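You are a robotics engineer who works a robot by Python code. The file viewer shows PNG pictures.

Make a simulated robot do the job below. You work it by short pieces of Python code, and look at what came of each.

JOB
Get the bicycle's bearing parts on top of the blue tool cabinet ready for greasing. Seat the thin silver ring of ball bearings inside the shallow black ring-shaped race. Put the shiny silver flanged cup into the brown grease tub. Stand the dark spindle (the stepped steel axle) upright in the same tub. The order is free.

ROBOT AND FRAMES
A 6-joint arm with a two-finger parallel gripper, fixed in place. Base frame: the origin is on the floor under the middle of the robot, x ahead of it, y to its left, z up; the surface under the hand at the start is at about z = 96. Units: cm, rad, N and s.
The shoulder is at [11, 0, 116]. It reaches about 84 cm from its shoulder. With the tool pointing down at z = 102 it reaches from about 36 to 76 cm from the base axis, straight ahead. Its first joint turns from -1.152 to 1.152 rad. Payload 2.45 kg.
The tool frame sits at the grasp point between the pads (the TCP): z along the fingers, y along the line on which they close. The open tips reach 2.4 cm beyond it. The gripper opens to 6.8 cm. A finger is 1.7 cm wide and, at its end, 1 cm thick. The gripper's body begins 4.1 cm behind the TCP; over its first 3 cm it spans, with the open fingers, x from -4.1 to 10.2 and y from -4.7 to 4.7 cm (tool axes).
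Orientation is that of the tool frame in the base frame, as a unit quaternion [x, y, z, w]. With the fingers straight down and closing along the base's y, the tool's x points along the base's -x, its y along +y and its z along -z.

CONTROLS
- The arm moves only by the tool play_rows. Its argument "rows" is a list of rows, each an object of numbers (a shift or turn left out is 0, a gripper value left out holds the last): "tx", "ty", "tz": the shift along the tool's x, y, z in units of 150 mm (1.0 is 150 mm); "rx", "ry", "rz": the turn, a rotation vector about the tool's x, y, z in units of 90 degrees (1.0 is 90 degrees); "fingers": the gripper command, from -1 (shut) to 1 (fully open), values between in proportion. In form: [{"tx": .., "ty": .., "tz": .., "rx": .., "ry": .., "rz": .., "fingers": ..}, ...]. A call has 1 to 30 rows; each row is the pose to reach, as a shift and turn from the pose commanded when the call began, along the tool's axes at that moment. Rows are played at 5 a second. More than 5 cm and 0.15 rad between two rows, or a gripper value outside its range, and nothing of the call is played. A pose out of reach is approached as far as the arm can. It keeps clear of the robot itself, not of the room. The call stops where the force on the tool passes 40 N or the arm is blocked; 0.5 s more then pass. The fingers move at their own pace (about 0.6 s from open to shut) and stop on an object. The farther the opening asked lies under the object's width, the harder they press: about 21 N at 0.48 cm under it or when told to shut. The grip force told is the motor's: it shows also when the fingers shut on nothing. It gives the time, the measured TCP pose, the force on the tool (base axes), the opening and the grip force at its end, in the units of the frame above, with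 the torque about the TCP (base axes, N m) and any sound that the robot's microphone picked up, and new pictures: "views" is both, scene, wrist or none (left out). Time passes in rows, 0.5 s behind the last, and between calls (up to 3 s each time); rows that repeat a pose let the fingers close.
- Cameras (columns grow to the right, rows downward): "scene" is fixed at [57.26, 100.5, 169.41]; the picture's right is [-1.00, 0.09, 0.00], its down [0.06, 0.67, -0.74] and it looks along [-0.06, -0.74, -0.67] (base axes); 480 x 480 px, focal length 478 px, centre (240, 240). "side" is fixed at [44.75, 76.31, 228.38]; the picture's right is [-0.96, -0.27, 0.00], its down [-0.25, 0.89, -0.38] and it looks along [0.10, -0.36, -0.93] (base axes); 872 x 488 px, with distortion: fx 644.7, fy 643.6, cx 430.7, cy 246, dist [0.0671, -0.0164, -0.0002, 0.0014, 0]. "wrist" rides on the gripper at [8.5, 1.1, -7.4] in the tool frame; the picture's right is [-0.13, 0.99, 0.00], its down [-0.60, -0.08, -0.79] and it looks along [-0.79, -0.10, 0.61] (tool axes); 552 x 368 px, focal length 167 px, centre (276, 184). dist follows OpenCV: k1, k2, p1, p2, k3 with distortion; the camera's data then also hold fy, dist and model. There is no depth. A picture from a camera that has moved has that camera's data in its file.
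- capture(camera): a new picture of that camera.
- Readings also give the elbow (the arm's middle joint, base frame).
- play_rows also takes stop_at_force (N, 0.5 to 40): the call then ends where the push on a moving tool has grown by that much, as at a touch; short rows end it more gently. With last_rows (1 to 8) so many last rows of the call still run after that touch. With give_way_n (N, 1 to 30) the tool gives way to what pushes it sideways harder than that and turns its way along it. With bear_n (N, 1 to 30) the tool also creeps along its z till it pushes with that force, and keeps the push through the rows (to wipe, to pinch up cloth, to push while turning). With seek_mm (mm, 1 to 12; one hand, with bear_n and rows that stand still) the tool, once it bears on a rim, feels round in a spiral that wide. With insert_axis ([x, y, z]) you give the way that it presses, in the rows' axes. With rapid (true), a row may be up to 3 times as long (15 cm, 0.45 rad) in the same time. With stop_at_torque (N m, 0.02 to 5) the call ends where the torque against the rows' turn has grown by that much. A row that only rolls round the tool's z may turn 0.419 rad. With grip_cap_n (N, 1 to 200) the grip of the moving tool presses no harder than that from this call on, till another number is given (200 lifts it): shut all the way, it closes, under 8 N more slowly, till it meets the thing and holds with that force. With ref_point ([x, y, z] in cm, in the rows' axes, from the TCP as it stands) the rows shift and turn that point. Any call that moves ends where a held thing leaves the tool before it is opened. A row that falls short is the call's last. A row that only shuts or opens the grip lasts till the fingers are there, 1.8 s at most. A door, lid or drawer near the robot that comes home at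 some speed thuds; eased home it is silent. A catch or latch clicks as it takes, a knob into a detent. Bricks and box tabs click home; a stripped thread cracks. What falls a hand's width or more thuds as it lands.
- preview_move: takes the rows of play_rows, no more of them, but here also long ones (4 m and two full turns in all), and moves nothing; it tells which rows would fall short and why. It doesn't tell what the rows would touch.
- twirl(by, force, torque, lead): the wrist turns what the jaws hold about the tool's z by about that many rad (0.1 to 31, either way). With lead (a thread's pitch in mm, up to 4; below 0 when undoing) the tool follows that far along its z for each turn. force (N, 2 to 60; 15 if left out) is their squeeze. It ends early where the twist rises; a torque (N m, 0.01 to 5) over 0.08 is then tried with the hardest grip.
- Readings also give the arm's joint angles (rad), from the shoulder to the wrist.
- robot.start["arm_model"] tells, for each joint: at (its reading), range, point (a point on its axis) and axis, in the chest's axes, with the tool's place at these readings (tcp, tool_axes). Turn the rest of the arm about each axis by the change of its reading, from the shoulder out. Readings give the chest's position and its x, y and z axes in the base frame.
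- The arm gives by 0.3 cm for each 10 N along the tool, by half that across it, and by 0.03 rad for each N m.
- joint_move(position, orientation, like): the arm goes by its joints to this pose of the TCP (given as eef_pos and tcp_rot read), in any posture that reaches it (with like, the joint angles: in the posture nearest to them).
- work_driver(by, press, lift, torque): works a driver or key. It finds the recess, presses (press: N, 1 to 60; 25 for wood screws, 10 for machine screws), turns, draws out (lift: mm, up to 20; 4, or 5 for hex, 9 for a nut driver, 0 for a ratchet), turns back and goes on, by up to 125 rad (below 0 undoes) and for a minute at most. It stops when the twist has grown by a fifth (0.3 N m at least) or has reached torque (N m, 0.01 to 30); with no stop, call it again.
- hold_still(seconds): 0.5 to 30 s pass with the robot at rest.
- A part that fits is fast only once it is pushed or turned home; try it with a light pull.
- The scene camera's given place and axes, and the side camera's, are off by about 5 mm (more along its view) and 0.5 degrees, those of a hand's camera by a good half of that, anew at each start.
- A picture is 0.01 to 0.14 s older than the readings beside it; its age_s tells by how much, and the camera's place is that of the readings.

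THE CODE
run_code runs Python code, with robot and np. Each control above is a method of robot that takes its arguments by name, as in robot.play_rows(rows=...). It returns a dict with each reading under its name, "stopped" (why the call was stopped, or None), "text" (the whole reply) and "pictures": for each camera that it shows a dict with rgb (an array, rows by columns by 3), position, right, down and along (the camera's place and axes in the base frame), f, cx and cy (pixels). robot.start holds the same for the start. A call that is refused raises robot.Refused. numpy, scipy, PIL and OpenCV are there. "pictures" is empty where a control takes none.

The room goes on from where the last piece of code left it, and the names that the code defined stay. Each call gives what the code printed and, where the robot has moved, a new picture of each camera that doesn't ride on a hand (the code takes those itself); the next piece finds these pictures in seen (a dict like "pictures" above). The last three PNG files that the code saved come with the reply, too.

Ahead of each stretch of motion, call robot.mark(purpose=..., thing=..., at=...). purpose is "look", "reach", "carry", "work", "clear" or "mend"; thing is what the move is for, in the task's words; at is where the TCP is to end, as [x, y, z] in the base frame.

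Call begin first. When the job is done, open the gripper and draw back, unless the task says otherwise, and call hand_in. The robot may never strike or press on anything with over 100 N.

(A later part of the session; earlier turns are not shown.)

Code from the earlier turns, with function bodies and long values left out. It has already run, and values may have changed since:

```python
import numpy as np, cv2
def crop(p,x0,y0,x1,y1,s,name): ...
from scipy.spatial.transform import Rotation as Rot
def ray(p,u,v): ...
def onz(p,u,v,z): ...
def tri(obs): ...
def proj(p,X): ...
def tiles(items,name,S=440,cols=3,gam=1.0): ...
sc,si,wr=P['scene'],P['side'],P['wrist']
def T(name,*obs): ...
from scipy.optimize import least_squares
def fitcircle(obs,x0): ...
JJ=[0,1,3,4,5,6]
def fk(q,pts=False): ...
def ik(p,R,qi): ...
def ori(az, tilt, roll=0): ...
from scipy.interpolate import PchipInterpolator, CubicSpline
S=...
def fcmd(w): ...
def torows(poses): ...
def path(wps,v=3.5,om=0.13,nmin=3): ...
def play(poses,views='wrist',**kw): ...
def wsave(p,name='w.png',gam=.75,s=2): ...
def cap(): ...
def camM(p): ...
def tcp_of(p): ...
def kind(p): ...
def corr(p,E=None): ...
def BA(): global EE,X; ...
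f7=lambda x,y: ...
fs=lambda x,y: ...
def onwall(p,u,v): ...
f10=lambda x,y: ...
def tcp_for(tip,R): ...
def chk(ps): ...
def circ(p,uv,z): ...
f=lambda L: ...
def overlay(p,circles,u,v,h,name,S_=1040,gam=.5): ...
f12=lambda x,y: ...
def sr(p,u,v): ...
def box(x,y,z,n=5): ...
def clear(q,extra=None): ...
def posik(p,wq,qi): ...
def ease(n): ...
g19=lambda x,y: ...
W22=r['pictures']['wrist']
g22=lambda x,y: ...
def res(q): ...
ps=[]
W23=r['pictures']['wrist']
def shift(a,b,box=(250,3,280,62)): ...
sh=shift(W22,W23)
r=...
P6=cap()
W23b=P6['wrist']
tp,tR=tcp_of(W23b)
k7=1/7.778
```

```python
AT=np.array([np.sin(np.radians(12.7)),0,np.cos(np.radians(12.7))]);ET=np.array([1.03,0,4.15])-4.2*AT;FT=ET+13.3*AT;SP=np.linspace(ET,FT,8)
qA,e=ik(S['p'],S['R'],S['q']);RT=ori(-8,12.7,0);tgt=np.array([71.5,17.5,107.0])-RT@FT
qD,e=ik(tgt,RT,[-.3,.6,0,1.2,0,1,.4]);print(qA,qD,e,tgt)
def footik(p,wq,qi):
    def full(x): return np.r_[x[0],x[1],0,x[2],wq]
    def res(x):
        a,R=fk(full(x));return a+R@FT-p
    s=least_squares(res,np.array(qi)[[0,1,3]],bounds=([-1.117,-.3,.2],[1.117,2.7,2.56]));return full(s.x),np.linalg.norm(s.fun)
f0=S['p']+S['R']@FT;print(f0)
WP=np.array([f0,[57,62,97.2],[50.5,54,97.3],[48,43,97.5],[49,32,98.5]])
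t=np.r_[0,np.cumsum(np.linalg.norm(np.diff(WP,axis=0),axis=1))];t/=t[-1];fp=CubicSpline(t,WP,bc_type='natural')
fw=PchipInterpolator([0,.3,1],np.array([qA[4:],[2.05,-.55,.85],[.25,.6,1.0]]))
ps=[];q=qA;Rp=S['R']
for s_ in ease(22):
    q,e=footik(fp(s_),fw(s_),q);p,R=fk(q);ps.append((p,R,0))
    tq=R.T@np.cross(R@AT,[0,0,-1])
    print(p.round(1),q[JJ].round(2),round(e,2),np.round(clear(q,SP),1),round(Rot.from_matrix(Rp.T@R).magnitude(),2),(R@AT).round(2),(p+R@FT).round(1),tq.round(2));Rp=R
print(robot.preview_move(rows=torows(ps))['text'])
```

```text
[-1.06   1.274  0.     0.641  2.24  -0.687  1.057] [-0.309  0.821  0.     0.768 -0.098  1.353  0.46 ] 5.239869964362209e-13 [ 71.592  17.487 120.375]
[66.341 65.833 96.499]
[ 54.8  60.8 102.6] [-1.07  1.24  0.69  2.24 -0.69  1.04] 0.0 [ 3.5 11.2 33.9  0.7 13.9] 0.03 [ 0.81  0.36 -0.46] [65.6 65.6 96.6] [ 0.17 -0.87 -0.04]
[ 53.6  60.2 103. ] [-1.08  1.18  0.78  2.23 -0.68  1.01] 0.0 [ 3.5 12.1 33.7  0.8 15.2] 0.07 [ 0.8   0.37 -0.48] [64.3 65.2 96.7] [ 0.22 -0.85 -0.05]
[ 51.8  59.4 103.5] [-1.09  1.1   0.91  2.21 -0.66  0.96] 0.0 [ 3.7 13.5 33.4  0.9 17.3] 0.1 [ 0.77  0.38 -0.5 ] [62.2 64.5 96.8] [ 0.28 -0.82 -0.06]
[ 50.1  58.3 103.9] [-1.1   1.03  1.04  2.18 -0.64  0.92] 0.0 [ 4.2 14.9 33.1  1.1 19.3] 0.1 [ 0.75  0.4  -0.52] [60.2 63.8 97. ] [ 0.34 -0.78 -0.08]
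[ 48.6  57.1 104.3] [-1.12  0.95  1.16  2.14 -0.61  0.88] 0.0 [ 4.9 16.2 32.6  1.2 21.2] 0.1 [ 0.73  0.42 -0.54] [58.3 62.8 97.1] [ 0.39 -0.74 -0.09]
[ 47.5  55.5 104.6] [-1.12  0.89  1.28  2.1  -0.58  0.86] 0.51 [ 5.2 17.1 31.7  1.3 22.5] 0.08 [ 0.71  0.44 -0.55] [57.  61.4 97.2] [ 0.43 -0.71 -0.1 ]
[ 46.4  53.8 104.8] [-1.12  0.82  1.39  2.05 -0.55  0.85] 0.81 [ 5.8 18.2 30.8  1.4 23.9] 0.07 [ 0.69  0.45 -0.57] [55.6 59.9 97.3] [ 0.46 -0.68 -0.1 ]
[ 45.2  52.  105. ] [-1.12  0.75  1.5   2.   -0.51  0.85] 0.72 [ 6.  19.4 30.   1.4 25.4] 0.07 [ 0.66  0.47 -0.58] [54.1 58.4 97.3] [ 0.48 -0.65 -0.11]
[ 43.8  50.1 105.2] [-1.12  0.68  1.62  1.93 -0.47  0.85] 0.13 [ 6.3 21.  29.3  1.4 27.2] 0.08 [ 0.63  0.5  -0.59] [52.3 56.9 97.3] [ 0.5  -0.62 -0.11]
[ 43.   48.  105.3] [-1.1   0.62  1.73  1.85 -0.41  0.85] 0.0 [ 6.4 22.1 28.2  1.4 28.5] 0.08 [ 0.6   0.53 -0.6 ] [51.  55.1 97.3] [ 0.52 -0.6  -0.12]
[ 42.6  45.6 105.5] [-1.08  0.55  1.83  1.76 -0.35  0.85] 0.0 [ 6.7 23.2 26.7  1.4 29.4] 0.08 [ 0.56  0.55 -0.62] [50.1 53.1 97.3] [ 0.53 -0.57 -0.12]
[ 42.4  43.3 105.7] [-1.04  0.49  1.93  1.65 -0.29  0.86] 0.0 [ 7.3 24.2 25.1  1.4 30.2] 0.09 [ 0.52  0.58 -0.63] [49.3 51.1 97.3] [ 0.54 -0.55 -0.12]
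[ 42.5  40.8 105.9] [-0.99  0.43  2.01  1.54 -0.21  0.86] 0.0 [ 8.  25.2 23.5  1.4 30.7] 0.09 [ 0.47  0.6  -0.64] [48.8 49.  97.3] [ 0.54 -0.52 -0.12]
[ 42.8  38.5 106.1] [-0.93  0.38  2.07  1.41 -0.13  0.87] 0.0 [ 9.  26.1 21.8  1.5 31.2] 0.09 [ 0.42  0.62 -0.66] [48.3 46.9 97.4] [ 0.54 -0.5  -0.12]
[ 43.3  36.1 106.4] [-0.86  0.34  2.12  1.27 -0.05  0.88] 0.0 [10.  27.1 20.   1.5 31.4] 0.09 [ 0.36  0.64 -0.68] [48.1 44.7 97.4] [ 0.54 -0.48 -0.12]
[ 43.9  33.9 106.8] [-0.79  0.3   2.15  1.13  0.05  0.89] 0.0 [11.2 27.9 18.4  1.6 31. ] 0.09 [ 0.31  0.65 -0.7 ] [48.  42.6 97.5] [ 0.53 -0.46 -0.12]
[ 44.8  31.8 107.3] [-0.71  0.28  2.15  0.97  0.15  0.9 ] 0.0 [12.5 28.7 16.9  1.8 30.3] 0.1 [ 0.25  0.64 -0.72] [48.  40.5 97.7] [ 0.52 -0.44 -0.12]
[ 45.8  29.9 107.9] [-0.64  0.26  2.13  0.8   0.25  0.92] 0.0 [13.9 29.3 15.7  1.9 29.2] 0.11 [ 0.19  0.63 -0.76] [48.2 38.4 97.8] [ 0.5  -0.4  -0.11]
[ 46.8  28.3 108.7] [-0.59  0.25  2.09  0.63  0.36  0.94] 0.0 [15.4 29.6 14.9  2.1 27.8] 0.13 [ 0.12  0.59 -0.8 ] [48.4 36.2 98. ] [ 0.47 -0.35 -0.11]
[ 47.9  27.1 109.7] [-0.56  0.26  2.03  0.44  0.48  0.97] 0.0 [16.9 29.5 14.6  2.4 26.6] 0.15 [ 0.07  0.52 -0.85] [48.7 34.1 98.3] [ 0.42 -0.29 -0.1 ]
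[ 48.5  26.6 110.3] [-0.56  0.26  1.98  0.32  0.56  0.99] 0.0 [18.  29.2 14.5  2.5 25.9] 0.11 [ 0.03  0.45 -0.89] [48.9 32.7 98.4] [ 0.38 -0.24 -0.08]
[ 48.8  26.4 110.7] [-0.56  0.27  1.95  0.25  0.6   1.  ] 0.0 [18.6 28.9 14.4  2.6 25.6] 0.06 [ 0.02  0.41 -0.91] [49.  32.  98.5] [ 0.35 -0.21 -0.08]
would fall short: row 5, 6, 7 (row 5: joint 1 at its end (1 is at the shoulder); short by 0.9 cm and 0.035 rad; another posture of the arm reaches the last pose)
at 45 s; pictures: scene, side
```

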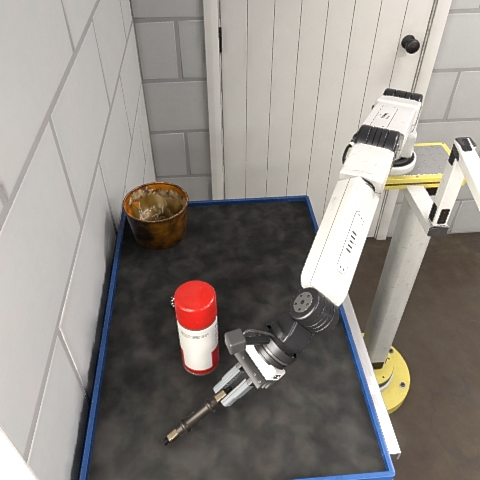

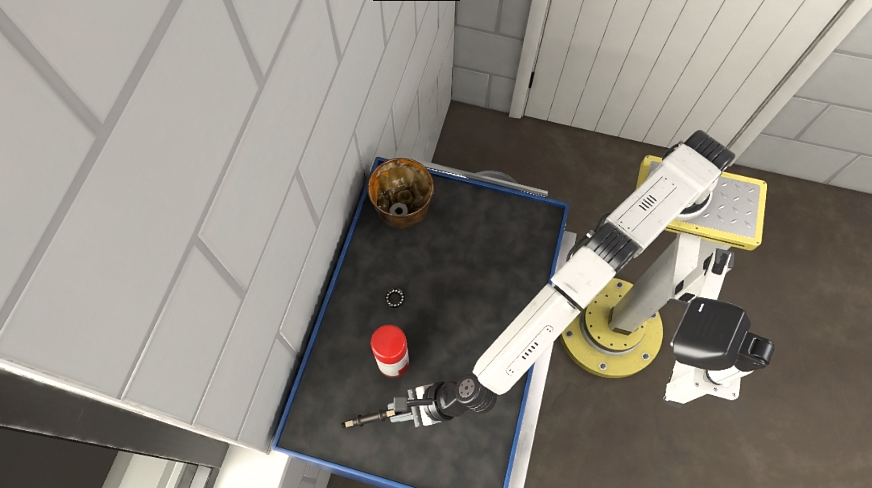

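```python
WP=np.array([f0,[57.5,61.5,97.2],[51.5,54,97.3],[49,43,97.5],[50.5,30,99.5]])
t=np.r_[0,np.cumsum(np.linalg.norm(np.diff(WP,axis=0),axis=1))];t/=t[-1];fp=CubicSpline(t,WP,bc_type='natural')
fw=PchipInterpolator([0,.3,.65,1],np.array([qA[4:],[1.95,-.42,1.0],[1.1,0.02,1.05],[.2,.7,.95]]))
ps=[];q=qA;Rp=S['R']
for s_ in ease(23):
    q,e=footik(fp(s_),fw(s_),q);p,R=fk(q);ps.append((p,R,0))
    tq=R.T@np.cross(R@AT,[0,0,-1])
    print(p.round(1),q[JJ].round(2),round(e,2),np.round(clear(q,SP),1),round(Rot.from_matrix(Rp.T@R).magnitude(),2),(R@AT).round(2),(p+R@FT).round(1),tq.round(2));Rp=R
print(robot.preview_move(rows=torows(ps))['text'])
```

```text
[ 54.8  60.7 102.6] [-1.06  1.24  0.7   2.23 -0.68  1.05] 0.0 [ 3.4 11.1 33.8  0.7 13.8] 0.03 [ 0.81  0.36 -0.46] [65.7 65.6 96.6] [ 0.17 -0.87 -0.04]
[ 53.7  60.  103. ] [-1.07  1.17  0.81  2.22 -0.65  1.04] 0.0 [ 3.2 11.8 33.4  0.8 15.1] 0.05 [ 0.79  0.38 -0.48] [64.4 65.1 96.7] [ 0.19 -0.86 -0.04]
[ 52.1  58.9 103.4] [-1.08  1.08  0.96  2.19 -0.61  1.03] 0.0 [ 3.2 13.  32.9  0.9 17.1] 0.08 [ 0.77  0.4  -0.5 ] [62.4 64.3 96.8] [ 0.23 -0.83 -0.05]
[ 50.5  57.6 103.8] [-1.09  1.    1.1   2.14 -0.57  1.02] 0.0 [ 3.6 14.2 32.3  1.1 19. ] 0.08 [ 0.75  0.42 -0.51] [60.5 63.4 97. ] [ 0.27 -0.81 -0.06]
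[ 49.   56.2 104.1] [-1.09  0.92  1.23  2.09 -0.53  1.01] 0.0 [ 4.1 15.4 31.5  1.2 20.8] 0.08 [ 0.72  0.45 -0.52] [58.7 62.3 97.1] [ 0.31 -0.79 -0.07]
[ 47.7  54.6 104.3] [-1.09  0.85  1.36  2.03 -0.48  1.  ] 0.0 [ 4.7 16.6 30.7  1.3 22.5] 0.08 [ 0.69  0.48 -0.54] [57.  61.1 97.2] [ 0.34 -0.77 -0.08]
[ 46.6  52.9 104.6] [-1.09  0.78  1.47  1.97 -0.43  1.  ] 0.0 [ 5.4 17.7 29.7  1.4 24. ] 0.08 [ 0.66  0.51 -0.55] [55.5 59.7 97.3] [ 0.37 -0.74 -0.08]
[ 45.6  50.9 104.8] [-1.08  0.71  1.58  1.9  -0.38  1.  ] 0.0 [ 5.9 18.8 28.5  1.4 25.4] 0.08 [ 0.63  0.53 -0.56] [54.1 58.1 97.3] [ 0.39 -0.72 -0.09]
[ 44.9  48.8 104.9] [-1.06  0.65  1.69  1.81 -0.33  1.01] 0.0 [ 5.6 20.  27.2  1.4 26.7] 0.09 [ 0.6   0.56 -0.57] [52.8 56.4 97.3] [ 0.42 -0.7  -0.09]
[ 44.3  46.6 105.1] [-1.04  0.59  1.79  1.69 -0.28  1.02] 0.0 [ 5.6 21.1 25.8  1.4 27.7] 0.1 [ 0.56  0.59 -0.59] [51.8 54.6 97.3] [ 0.45 -0.67 -0.1 ]
[ 44.1  44.4 105.3] [-1.    0.53  1.88  1.57 -0.22  1.03] 0.0 [ 5.8 22.2 24.3  1.4 28.6] 0.1 [ 0.51  0.61 -0.6 ] [50.9 52.6 97.3] [ 0.47 -0.64 -0.11]
[ 44.   42.1 105.5] [-0.96  0.48  1.95  1.44 -0.16  1.04] 0.0 [ 6.4 23.2 22.8  1.4 29.3] 0.1 [ 0.47  0.63 -0.62] [50.2 50.6 97.3] [ 0.49 -0.6  -0.11]
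[ 44.1  39.9 105.8] [-0.91  0.43  2.01  1.31 -0.09  1.04] 0.0 [ 7.2 24.3 21.2  1.4 29.8] 0.1 [ 0.42  0.65 -0.64] [49.7 48.6 97.3] [ 0.51 -0.57 -0.11]
[ 44.4  37.7 106.1] [-0.86  0.39  2.06  1.18 -0.03  1.05] 0.0 [ 8.2 25.2 19.7  1.4 30.2] 0.09 [ 0.37  0.65 -0.66] [49.3 46.5 97.3] [ 0.51 -0.54 -0.12]
[ 44.8  35.6 106.5] [-0.8   0.35  2.09  1.06  0.05  1.05] 0.0 [ 9.4 26.2 18.3  1.5 30. ] 0.08 [ 0.32  0.66 -0.68] [49.1 44.4 97.4] [ 0.51 -0.51 -0.12]
[ 45.4  33.6 107. ] [-0.74  0.32  2.1   0.94  0.12  1.05] 0.0 [10.6 27.1 17.   1.7 29.6] 0.09 [ 0.27  0.65 -0.71] [49.  42.3 97.6] [ 0.51 -0.48 -0.11]
[ 46.1  31.7 107.6] [-0.68  0.3   2.1   0.82  0.21  1.04] 0.0 [11.9 27.9 15.8  1.9 29. ] 0.09 [ 0.22  0.64 -0.74] [49.  40.3 97.8] [ 0.5  -0.45 -0.11]
[ 46.9  29.9 108.3] [-0.62  0.28  2.09  0.7   0.3   1.03] 0.0 [13.3 28.6 14.9  2.1 27.9] 0.1 [ 0.17  0.62 -0.77] [49.2 38.2 98. ] [ 0.48 -0.41 -0.11]
[ 47.8  28.3 109.1] [-0.58  0.27  2.05  0.57  0.39  1.01] 0.0 [14.8 29.1 14.3  2.5 26.8] 0.11 [ 0.13  0.58 -0.81] [49.5 36.1 98.4] [ 0.46 -0.36 -0.1 ]
[ 48.8  27.  110. ] [-0.54  0.27  2.01  0.45  0.49  0.99] 0.0 [16.4 29.5 14.   2.8 25.6] 0.12 [ 0.08  0.53 -0.85] [49.8 34.1 98.7] [ 0.43 -0.31 -0.1 ]
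[ 49.8  25.9 111. ] [-0.52  0.27  1.94  0.33  0.59  0.97] 0.0 [18.  29.5 13.4  3.2 24.6] 0.14 [ 0.03  0.46 -0.89] [50.1 32.  99.1] [ 0.38 -0.25 -0.08]
[ 50.4  25.3 111.6] [-0.52  0.28  1.9   0.24  0.66  0.96] 0.0 [19.1 29.4 12.8  3.5 24. ] 0.1 [ 0.01  0.4  -0.92] [50.4 30.7 99.4] [ 0.33 -0.21 -0.07]
[ 50.7  25.1 111.9] [-0.52  0.29  1.87  0.2   0.7   0.95] 0.0 [19.5 29.3 12.6  3.6 23.8] 0.05 [-0.01  0.36 -0.93] [50.5 30.  99.5] [ 0.3  -0.19 -0.07]
every row is in reach
at 45 s; pictures: scene, side
```

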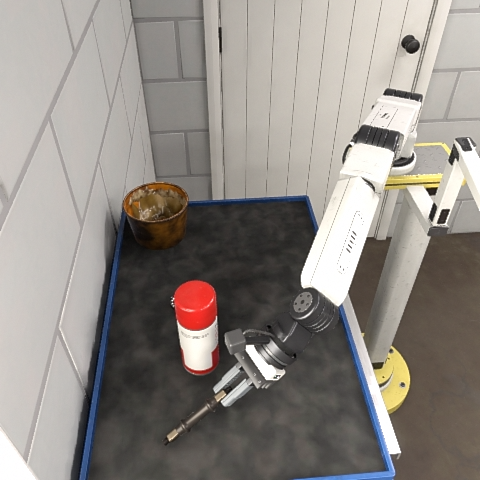

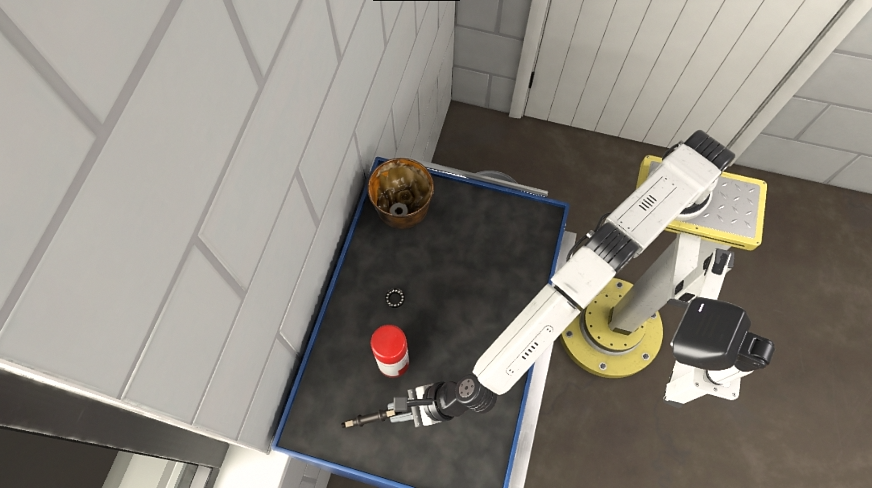

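```python
robot.mark(purpose='carry',thing='dark spindle',at=[71.5,17.5,110.9])
r=play(ps);W24=r['pictures']['wrist'];print(tcp_of(W24)[0])
P7=cap()
tiles([(W23b,272,115,70),(W24,272,115,70),(P7['scene'],*proj(corr(sc),S['p']+S['R']@(ET+FT)/2)[0],45)],'a.png',S=700,cols=2,gam=.55)
```

```text
stopped None | t 48.1 pos [44.3, 37.08, 106.02] cmd [ 50.66  25.08 111.94] F [0.7, 0.1, -1.6] T [-0.13, 0.05, -0.01] w 1.33 g 20.7 q [-0.841, 0.384, 0.0, 2.07, 1.045, -0.012, 1.152] roterr 0.8619
["out of reach, approached as far as the arm can: row 15 (row 15: the arm can't take that pose from this posture; short by 1.7 cm and 0.07 rad)", "joints allow a turn about the tool's z of: [3.665, -5.76]"]
[ 44.559  37.057 105.977]
at 48 s; pictures: scene, side, a.png
```

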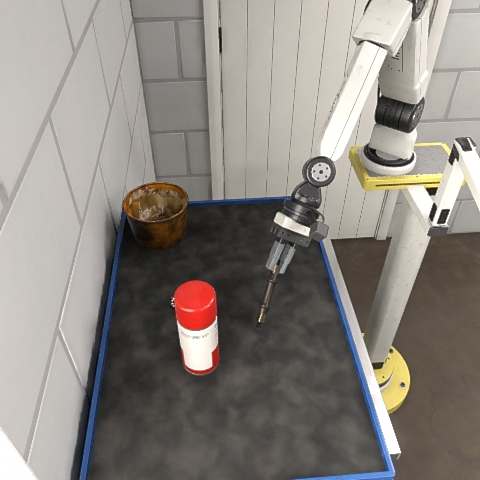

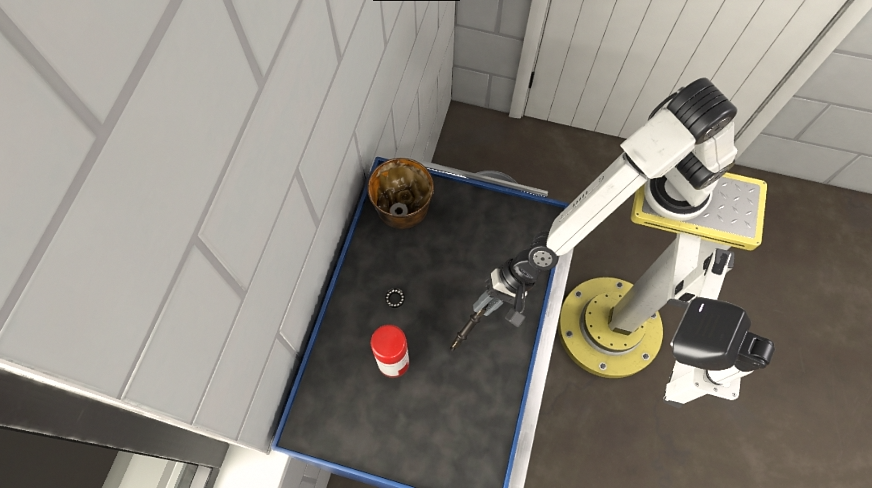

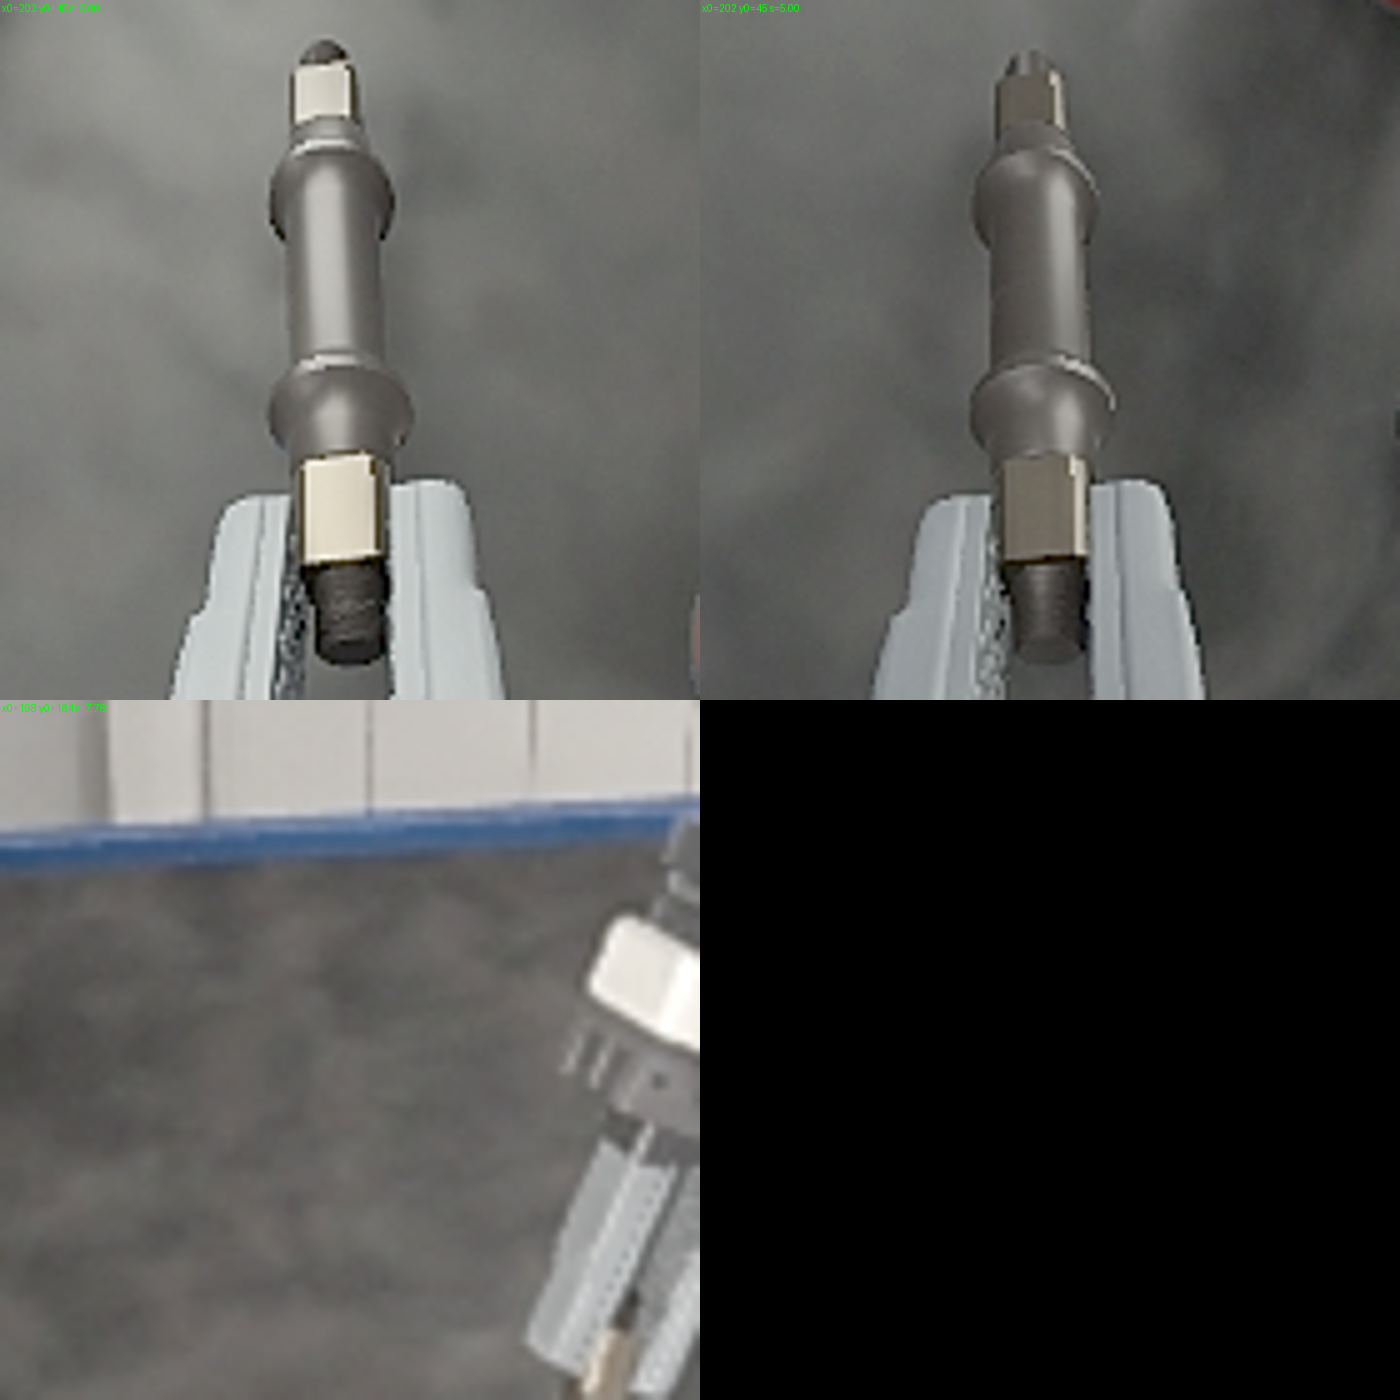

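```python
S['p'],S['R']=tcp_of(W24)
an=11.5
AT=np.array([np.sin(np.radians(an)),0,np.cos(np.radians(an))]);ET=np.array([1.0,0,4.15])-4.2*AT;FT=ET+13.3*AT;SP=np.linspace(ET,FT,8)
RT=ori(-8,an,0)
for foot in [[71.5,17.5,109],[60,21,108.5]]:
    tgt=np.array(foot)-RT@FT
    qD,e=ik(tgt,RT,[-.3,.6,0,1.2,0,1,.4]);print(qD,e,tgt)
    for s_ in np.linspace(0,1,16):
        q=S['q']+(qD-S['q'])*s_;p,R=fk(q);print(p.round(1),np.round(clear(q,SP),1),(R@AT).round(2),(p+R@FT).round(1),(R.T@np.cross(R@AT,[0,0,-1])).round(2))
```

```text
[-0.306  0.859  0.     0.642 -0.087  1.46   0.447] 5.34069230048913e-13 [ 71.651  17.479 122.366]
[ 44.4  37.  105.9] [ 8.7 25.5 19.2  1.  30.3] [ 0.37  0.64 -0.68] [49.2 45.6 96.9] [ 0.51 -0.51 -0.1 ]
[ 46.4  38.5 107.1] [ 6.7 23.4 19.1  2.3 28.5] [ 0.31  0.67 -0.67] [50.4 47.6 98.2] [ 0.53 -0.5  -0.11]
[ 48.4  39.7 108.4] [ 5.2 21.6 19.1  3.5 26.6] [ 0.25  0.69 -0.68] [51.7 49.  99.4] [ 0.55 -0.48 -0.11]
[ 50.5  40.3 109.6] [ 3.7 20.3 19.1  4.6 24.5] [ 0.2   0.7  -0.68] [ 53.   49.8 100.5] [ 0.56 -0.45 -0.11]
[ 52.5  40.5 110.7] [ 2.3 19.5 18.   5.5 22.2] [ 0.15  0.7  -0.7 ] [ 54.4  50.  101.4] [ 0.57 -0.41 -0.12]
[ 54.6  40.3 111.8] [ 1.  19.2 16.3  6.3 20.1] [ 0.11  0.68 -0.72] [ 55.9  49.5 102.2] [ 0.58 -0.36 -0.12]
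[ 56.7  39.6 112.8] [ 0.2 19.4 14.8  6.9 18. ] [ 0.07  0.65 -0.75] [ 57.5  48.4 102.8] [ 0.57 -0.31 -0.12]
[ 58.7  38.5 113.8] [ 0.9 20.2 13.7  7.4 16. ] [ 0.05  0.61 -0.79] [ 59.3  46.8 103.3] [ 0.55 -0.25 -0.11]
[ 60.8  37.  114.7] [ 3.1 21.4 13.   7.8 14. ] [ 0.03  0.56 -0.83] [ 61.1  44.6 103.7] [ 0.52 -0.2  -0.11]
[ 62.8  35.2 115.7] [ 6.1 22.9 12.   8.3 12.2] [ 0.02  0.5  -0.86] [ 62.9  41.9 104.2] [ 0.47 -0.15 -0.1 ]
[ 64.7  32.9 116.6] [ 9.8 24.8 10.4  8.7 10.5] [ 0.01  0.43 -0.9 ] [ 64.8  38.7 104.6] [ 0.41 -0.11 -0.08]
[ 66.6  30.3 117.6] [13.8 26.9  9.6  9.3  8.8] [ 0.01  0.36 -0.93] [ 66.6  35.1 105.2] [ 0.34 -0.07 -0.07]
[ 68.2  27.4 118.7] [17.9 29.2  7.6  9.9  7.4] [ 0.01  0.27 -0.96] [ 68.2  31.1 105.8] [ 0.26 -0.04 -0.05]
[ 69.6  24.3 119.8] [21.5 31.5  3.7 10.8  6. ] [ 0.01  0.18 -0.98] [ 69.6  26.8 106.7] [ 0.18 -0.02 -0.04]
[ 70.8  21.  121.1] [25.3 34.   2.4 11.8  4.9] [ 0.01  0.09 -1.  ] [ 70.8  22.2 107.7] [ 0.09 -0.   -0.02]
[ 71.7  17.5 122.4] [28.8 36.4  3.7 13.1  4. ] [ 0.  0. -1.] [ 71.5  17.5 109. ] [ 0.  0. -0.]
[-0.441  0.446  0.     1.327 -0.118  1.203  0.614] 2.0479546589104958e-14 [ 60.151  20.979 121.866]
[ 44.4  37.  105.9] [ 8.7 25.5 19.2  1.  30.3] [ 0.37  0.64 -0.68] [49.2 45.6 96.9] [ 0.51 -0.51 -0.1 ]
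[ 45.3  37.7 107. ] [ 8.  24.5 19.3  2.  29.6] [ 0.31  0.66 -0.68] [49.4 46.7 97.9] [ 0.53 -0.5  -0.11]
[ 46.3  38.2 108. ] [ 7.6 23.8 19.4  3.  28.8] [ 0.26  0.68 -0.69] [49.6 47.4 98.9] [ 0.54 -0.47 -0.11]
[ 47.2  38.4 109.1] [ 7.3 23.2 19.7  3.8 27.7] [ 0.2   0.68 -0.7 ] [49.9 47.7 99.7] [ 0.55 -0.44 -0.11]
[ 48.2  38.4 110.1] [ 7.  22.8 19.5  4.6 26.6] [ 0.16  0.67 -0.72] [ 50.2  47.5 100.5] [ 0.55 -0.4  -0.11]
[ 49.2  38.  111. ] [ 6.9 22.7 18.7  5.2 25.4] [ 0.11  0.66 -0.75] [ 50.6  46.9 101.1] [ 0.55 -0.36 -0.11]
[ 50.2  37.4 112. ] [ 6.9 22.8 17.5  5.7 24.3] [ 0.08  0.63 -0.78] [ 51.1  45.8 101.6] [ 0.54 -0.32 -0.11]
[ 51.3  36.5 112.9] [ 7.1 23.2 16.4  6.2 23.3] [ 0.05  0.59 -0.81] [ 51.8  44.4 102.1] [ 0.51 -0.27 -0.1 ]
[ 52.4  35.3 113.8] [ 7.8 23.8 15.5  6.7 22.2] [ 0.03  0.54 -0.84] [ 52.6  42.6 102.6] [ 0.48 -0.22 -0.1 ]
[ 53.6  33.9 114.7] [ 9.  24.6 15.   7.1 21.2] [ 0.01  0.48 -0.88] [ 53.6  40.4 103. ] [ 0.44 -0.18 -0.09]
[ 54.7  32.2 115.7] [10.8 25.6 13.6  7.7 20.2] [-0.    0.42 -0.91] [ 54.6  37.9 103.6] [ 0.39 -0.14 -0.08]
[ 55.9  30.4 116.7] [13.2 26.8 12.3  8.3 19.2] [-0.01  0.34 -0.94] [ 55.7  35.  104.2] [ 0.32 -0.1  -0.07]
[ 57.1  28.3 117.8] [15.3 28.1 11.6  9.1 18.2] [-0.01  0.27 -0.96] [ 56.9  31.9 105. ] [ 0.25 -0.07 -0.05]
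[ 58.2  26.  119.1] [17.7 29.6  9.  10.  17.3] [-0.    0.18 -0.98] [ 58.   28.4 105.9] [ 0.17 -0.04 -0.04]
[ 59.2  23.6 120.4] [20.4 31.2  5.9 11.2 16.4] [-0.    0.09 -1.  ] [ 59.1  24.8 107.1] [ 0.09 -0.02 -0.02]
[ 60.2  21.  121.9] [23.4 32.9  4.1 12.6 15.5] [ 0. -0. -1.] [ 60.   21.  108.5] [-0.  0.  0.]
at 48 s; pictures: none, as the robot has not moved
```

```python
robot.mark(purpose='carry',thing='dark spindle',at=[71.5,17.5,110.9])
r=robot.joint_move(position=tgt.tolist(),orientation=Rot.from_matrix(RT).as_quat().tolist(),like=qD.tolist())
print(r['text'])
S['p'],S['R'],S['q']=tgt.copy(),RT.copy(),np.array(r['joint angles'])
P8=cap();W25=P8['wrist'];tp,tR=tcp_of(W25);print(tp,Rot.from_matrix(tR@RT.T).as_rotvec())
mid=S['p']+S['R']@(ET+FT)/2
tiles([(W25,272,115,70),(P8['scene'],*proj(corr(sc),mid)[0],35),(P8['side'],*proj(corr(si),mid)[0],35)],'a.png',S=700,cols=2,gam=.55)
```

```text
Traceback (most recent call last):
  File "code44", line 3, in <module>
    r=robot.joint_move(position=tgt.tolist(),orientation=Rot.from_matrix(RT).as_quat().tolist(),like=qD.tolist())
Refused: it found no way there; nothing moved
at 48 s; pictures: scene, side
```

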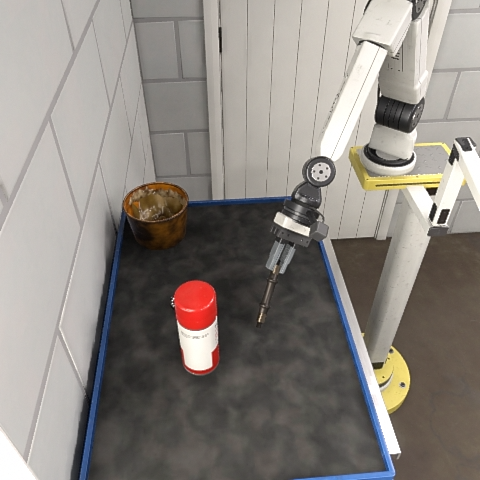

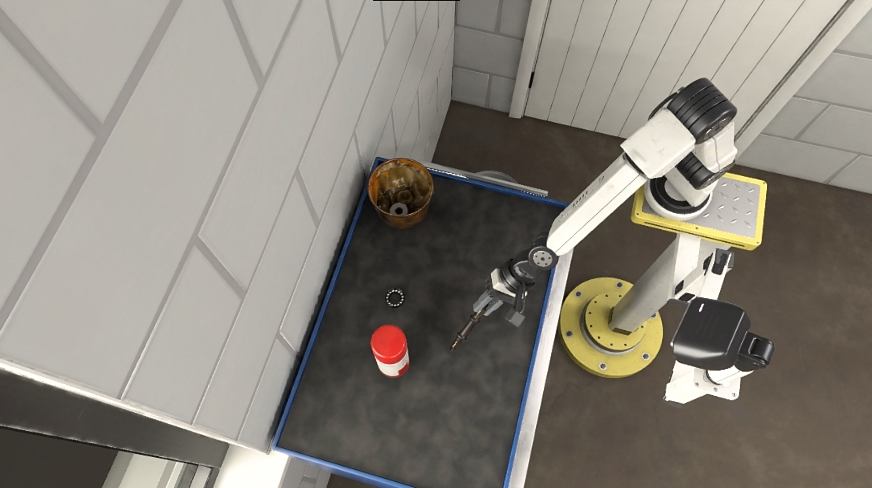

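```python
qA=S['q'].copy();S['p'],S['R']=fk(qA);print(S['p'],Rot.from_matrix(S['R']@tcp_of(W24)[1].T).as_rotvec())
f0=S['p']+S['R']@FT
WP=np.array([f0,[48.7,40,100],[52,29,105.5],[60,21,108.5]])
t=np.r_[0,np.cumsum(np.linalg.norm(np.diff(WP,axis=0),axis=1))];t/=t[-1];fp=CubicSpline(t,WP,bc_type='natural')
fw=PchipInterpolator([0,.15,.55,1],np.array([qA[4:],[1.0,.17,1.05],[.42,.62,.95],qD[4:]]))
ps=[];q=qA;Rp=S['R']
for s_ in ease(17):
    q,e=footik(fp(s_),fw(s_),q);p,R=fk(q);ps.append((p,R,0))
    tq=R.T@np.cross(R@AT,[0,0,-1])
    print(p.round(1),q[JJ].round(2),round(e,2),np.round(clear(q,SP),1),round(Rot.from_matrix(Rp.T@R).magnitude(),2),(R@AT).round(2),(p+R@FT).round(1),tq.round(2));Rp=R
print(robot.preview_move(rows=torows(ps))['text'])
```

```text
[ 44.409  36.957 105.902] [ 0.  0. -0.]
[ 44.5  36.3 106.3] [-0.82  0.37  2.08  1.04  0.02  1.13] 0.0 [ 9.  25.9 18.8  1.3 30.3] 0.01 [ 0.35  0.64 -0.68] [49.1 45.  97.2] [ 0.51 -0.52 -0.1 ]
[ 44.7  35.  107. ] [-0.78  0.33  2.1   1.03  0.07  1.1 ] 0.0 [ 9.8 26.7 18.1  2.  30.1] 0.03 [ 0.33  0.65 -0.69] [49.  43.8 97.9] [ 0.49 -0.52 -0.1 ]
[ 45.   33.1 108.1] [-0.73  0.28  2.12  1.01  0.15  1.06] 0.0 [11.  28.1 17.1  3.  29.9] 0.04 [ 0.29  0.66 -0.7 ] [48.8 42.  98.9] [ 0.48 -0.52 -0.1 ]
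[ 45.3  31.2 109.2] [-0.67  0.24  2.14  0.96  0.23  1.03] 0.0 [12.2 29.5 16.4  4.  29.6] 0.04 [ 0.26  0.66 -0.7 ] [48.7 40.2 99.9] [ 0.47 -0.53 -0.1 ]
[ 45.8  29.4 110.3] [-0.61  0.2   2.15  0.89  0.3   1.02] 0.0 [13.5 30.9 16.   5.  29.2] 0.06 [ 0.23  0.66 -0.71] [ 48.8  38.4 100.9] [ 0.47 -0.51 -0.1 ]
[ 46.5  27.8 111.6] [-0.56  0.17  2.13  0.78  0.38  1.  ] 0.0 [14.8 32.1 15.9  5.9 28.4] 0.09 [ 0.2   0.65 -0.74] [ 49.   36.5 101.8] [ 0.48 -0.46 -0.1 ]
[ 47.2  26.3 112.9] [-0.52  0.14  2.11  0.66  0.45  0.99] 0.0 [16.  33.1 15.6  6.9 27.5] 0.1 [ 0.17  0.62 -0.76] [ 49.4  34.7 102.8] [ 0.49 -0.41 -0.1 ]
[ 48.2  25.  114.3] [-0.49  0.13  2.06  0.55  0.52  0.98] 0.0 [17.3 34.  15.4  7.8 26.5] 0.11 [ 0.15  0.58 -0.8 ] [ 50.   32.9 103.7] [ 0.49 -0.34 -0.1 ]
[ 49.2  23.9 115.6] [-0.47  0.13  2.01  0.44  0.6   0.96] 0.0 [18.5 34.6 15.   8.6 25.4] 0.11 [ 0.12  0.54 -0.83] [ 50.8  31.2 104.5] [ 0.47 -0.28 -0.1 ]
[ 50.4  22.9 116.8] [-0.44  0.14  1.94  0.35  0.68  0.93] 0.0 [19.7 35.1 13.9  9.4 24.2] 0.1 [ 0.1   0.49 -0.87] [ 51.7  29.5 105.3] [ 0.44 -0.22 -0.09]
[ 51.8  22.1 118. ] [-0.43  0.16  1.86  0.27  0.76  0.89] 0.0 [20.8 35.3 12.3 10.1 22.9] 0.11 [ 0.08  0.43 -0.9 ] [ 52.8  27.9 106. ] [ 0.39 -0.17 -0.08]
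[ 53.4  21.6 119. ] [-0.42  0.2   1.77  0.19  0.85  0.85] 0.0 [21.9 35.2 10.6 10.7 21.4] 0.12 [ 0.06  0.36 -0.93] [ 54.   26.4 106.6] [ 0.34 -0.12 -0.07]
[ 55.   21.3 119.9] [-0.42  0.25  1.67  0.11  0.93  0.8 ] 0.0 [22.9 34.9  8.8 11.2 19.9] 0.13 [ 0.04  0.28 -0.96] [ 55.4  25.  107.1] [ 0.26 -0.07 -0.05]
[ 56.7  21.1 120.7] [-0.42  0.31  1.56  0.03  1.02  0.74] 0.0 [23.  34.4  7.  11.7 18.4] 0.13 [ 0.03  0.19 -0.98] [ 56.9  23.6 107.6] [ 0.18 -0.03 -0.04]
[ 58.4  21.  121.4] [-0.43  0.37  1.45 -0.05  1.11  0.68] 0.0 [23.2 33.7  5.3 12.2 17. ] 0.13 [ 0.01  0.1  -1.  ] [ 58.4  22.3 108.1] [ 0.09 -0.01 -0.02]
[ 59.6  21.  121.7] [-0.44  0.42  1.37 -0.09  1.17  0.64] 0.0 [23.3 33.2  4.4 12.5 16. ] 0.08 [ 0.    0.03 -1.  ] [ 59.5  21.4 108.4] [ 0.03 -0.   -0.01]
[ 60.2  21.  121.9] [-0.44  0.45  1.33 -0.12  1.2   0.61] 0.0 [23.4 32.9  4.1 12.6 15.5] 0.04 [ 0.  0. -1.] [ 60.   21.  108.5] [ 0.  0. -0.]
every row is in reach
at 48 s; pictures: scene, side
```

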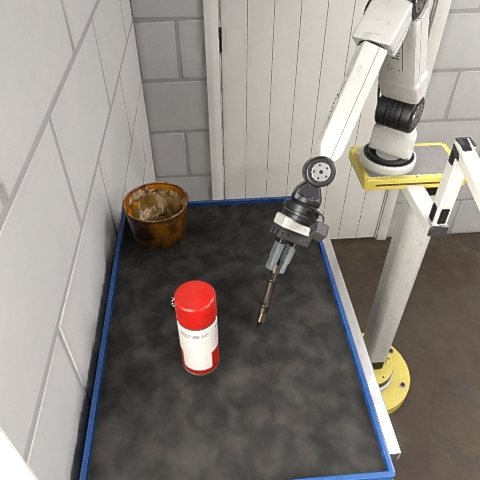

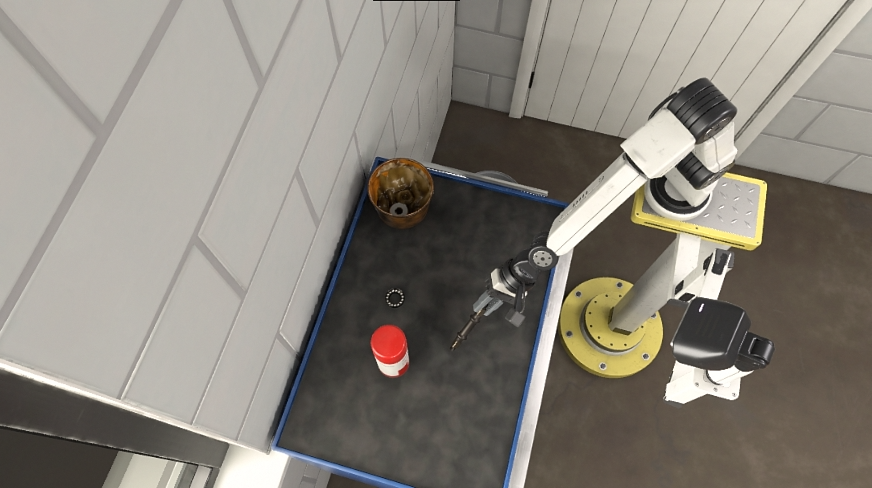

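```python
r=play(ps)
P8=cap();W25=P8['wrist'];tp,tR=tcp_of(W25);print(tp,Rot.from_matrix(tR@RT.T).as_rotvec())
mid=tp+tR@(ET+FT)/2
tiles([(W25,272,115,70),(P8['scene'],*proj(corr(sc),mid)[0],35),(P8['side'],*proj(corr(si),mid)[0],35)],'a.png',S=700,cols=2,gam=.55)
```

```text
stopped None | t 52.0 pos [60.06, 21.03, 122.09] cmd [ 60.15  20.98 121.87] F [0.1, -0.9, -3.0] T [-0.05, -0.01, -0.01] w 1.33 g 20.8 q [-0.44, 0.442, 0.0, 1.33, -0.11, 1.199, 0.609] roterr 0.0085
["joints allow a turn about the tool's z of: [2.269, -3.491]"]
[ 60.092  21.015 121.952] [ 0.007 -0.001  0.001]
at 52 s; pictures: scene, side, a.png
```

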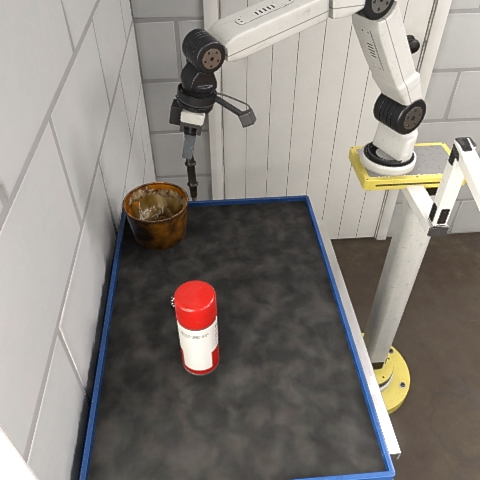

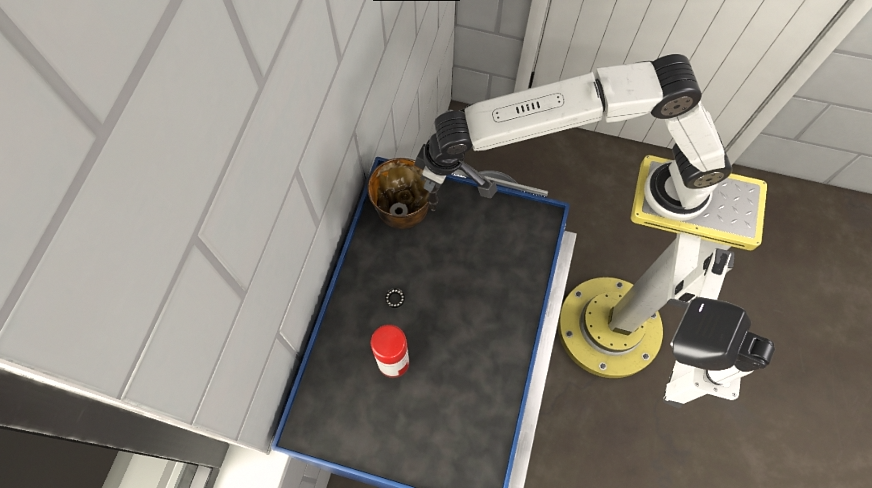

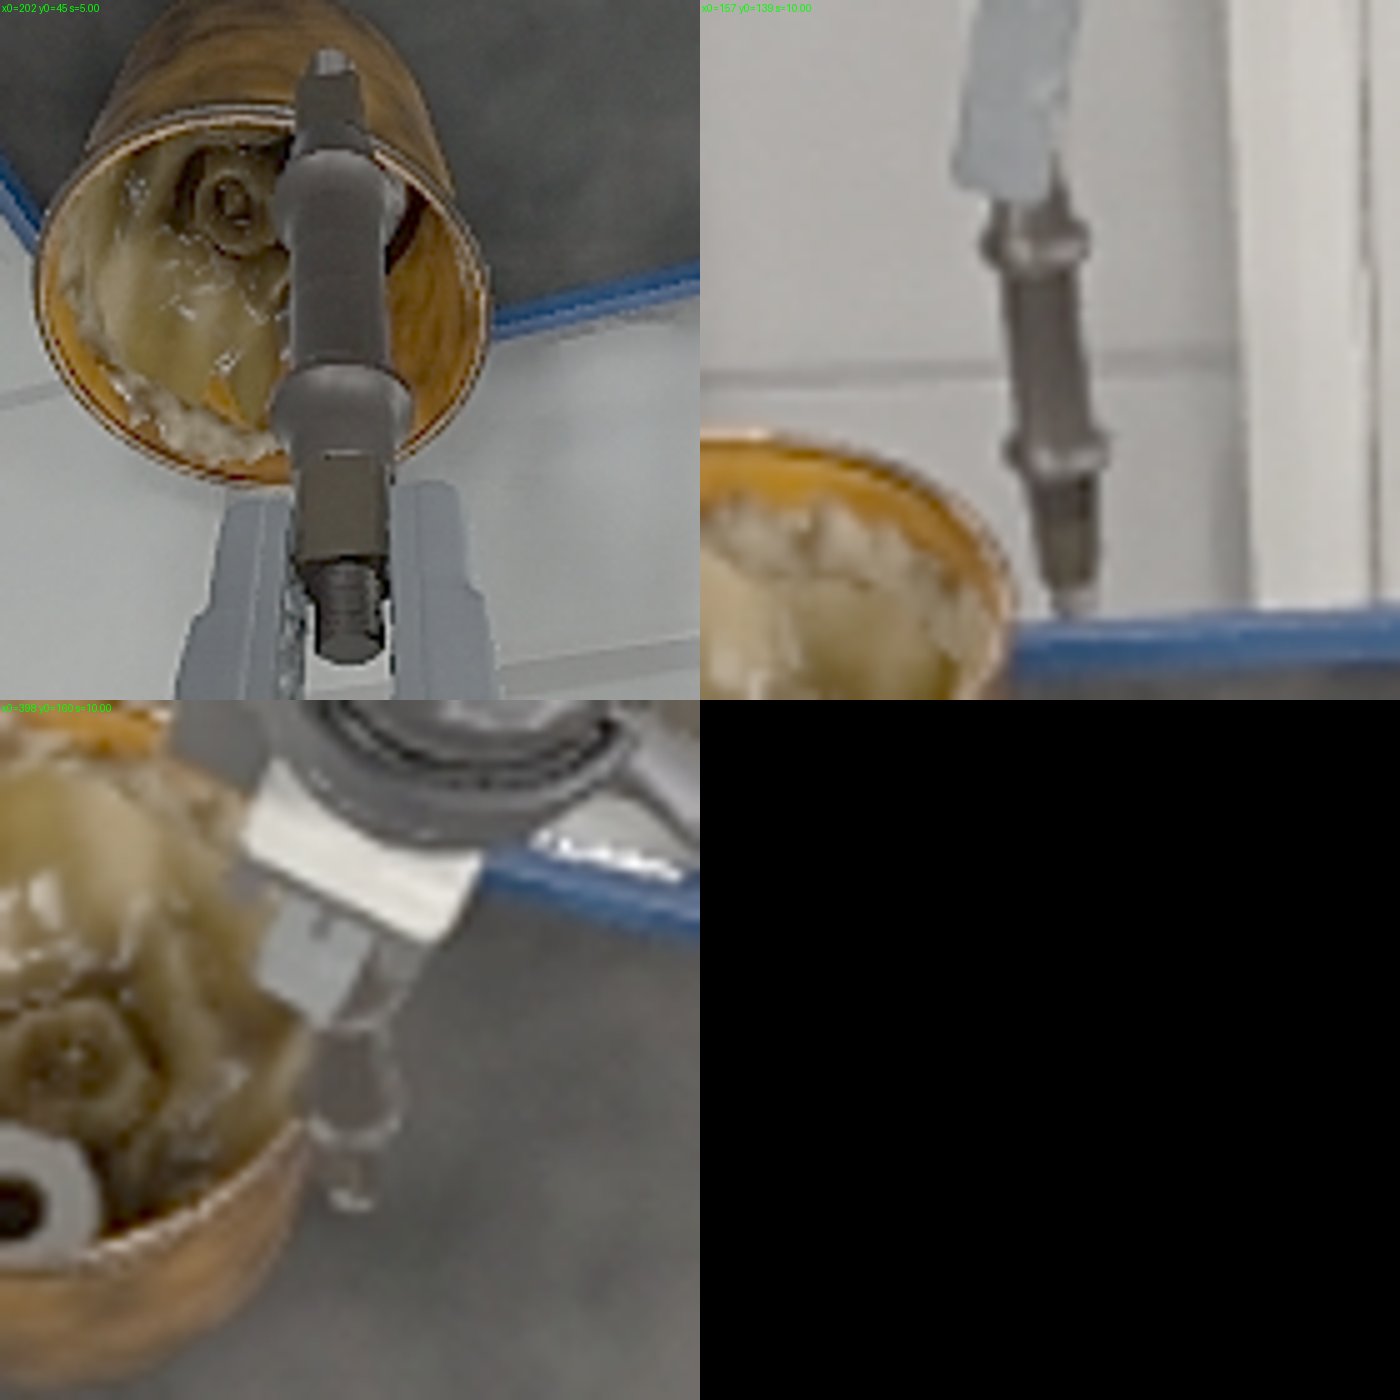

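```python
g=P8['scene']['rgb'].astype(float).mean(2)
pts=[]
for v in list(range(167,181))+list(range(188,197)):
    uc=int(round(190.5+(v-163)*0.1));row=g[v,uc-7:uc+8];bg=np.median(np.r_[row[:2],row[-2:]]) if v<186 else np.median(row[-2:])
    fg=row[5:10].min();th=(bg+np.median(row[5:10]))/2
    i=7
    while i>0 and row[i]<th:i-=1
    l=i+(row[i]-th)/(row[i]-row[i+1]);j=7
    while j<14 and row[j]<th:j+=1
    rr=j-(row[j]-th)/(row[j]-row[j-1]);pts.append((uc-7+(l+rr)/2+.5,v+.5,rr-l))
pts=np.array(pts);print(pts.T)
def plane(p,uv):
    uv=np.array(uv);a=np.polyfit(uv[:,1],uv[:,0],1);d=[ray(corr(p),np.polyval(a,v),v)[1] for v in (uv[:,1].min(),uv[:,1].max())];n=np.cross(*d);return n/np.linalg.norm(n)
n1=plane(sc,pts[:,:2]);n1b=plane(sc,pts[:14,:2])
wuv=[(202+x/5,45+y/5) for x,y in [(330,62),(331,100),(337,203),(339,290),(342,408),(350,630)]]
n2=plane(W25,wuv)
for n in (n1,n1b):
    a=np.cross(n,n2);a/=np.linalg.norm(a)*np.sign(-a[2]);print(a,tR.T@a)
for nm,w,a in [('foot',(330,68),(372,618)),('fl2',(337,205),(357,455)),('fl1',(342,409),(335,243))]:
    x,e=tri([(corr(W25),202+w[0]/5,45+w[1]/5),(corr(sc),157+a[0]/10,139+a[1]/10)]);print(nm,x,e,tR.T@(x-tp))
# check of the scene camera's vertical on the door frame
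print(plane(sc,[(157+527/10,139+5/10),(157+553/10,139+600/10)]))
tiles([(W25,269,80,32),(W25,271,148,32)],'a.png',S=704,gam=.6)
```

```text
[[190.98  191.033 191.106 191.067 191.215 191.367 191.519 191.731 191.903
  191.952 192.056 192.058 192.207 192.315 193.277 193.38  193.513 193.565
  193.571 193.73  193.845 193.856 193.857]
 [167.5   168.5   169.5   170.5   171.5   172.5   173.5   174.5   175.5
  176.5   177.5   178.5   179.5   180.5   188.5   189.5   190.5   191.5
  192.5   193.5   194.5   195.5   196.5  ]
 [  7.764   7.764   7.811   7.758   7.662   7.507   7.602   7.635   7.667
    7.765   7.753   7.759   7.702   7.816   7.205   6.991   6.71    6.689
    6.757   6.676   6.373   5.965   5.767]]
[-0.02 -0.   -1.  ] [ 0.218 -0.01   0.976]
[-0.023  0.001 -1.   ] [ 0.222 -0.01   0.975]
foot [ 59.97   21.022 108.397] [0.07, 0.07] [ 2.818 -0.109 13.259]
fl2 [ 60.043  21.075 112.604] [0.01, 0.01] [ 1.917 -0.016  9.15 ]
fl1 [ 60.108  21.04  117.586] [0.04, 0.04] [ 0.857 -0.006  4.281]
[ 1.    -0.015  0.006]
at 52 s; pictures: a.png
```

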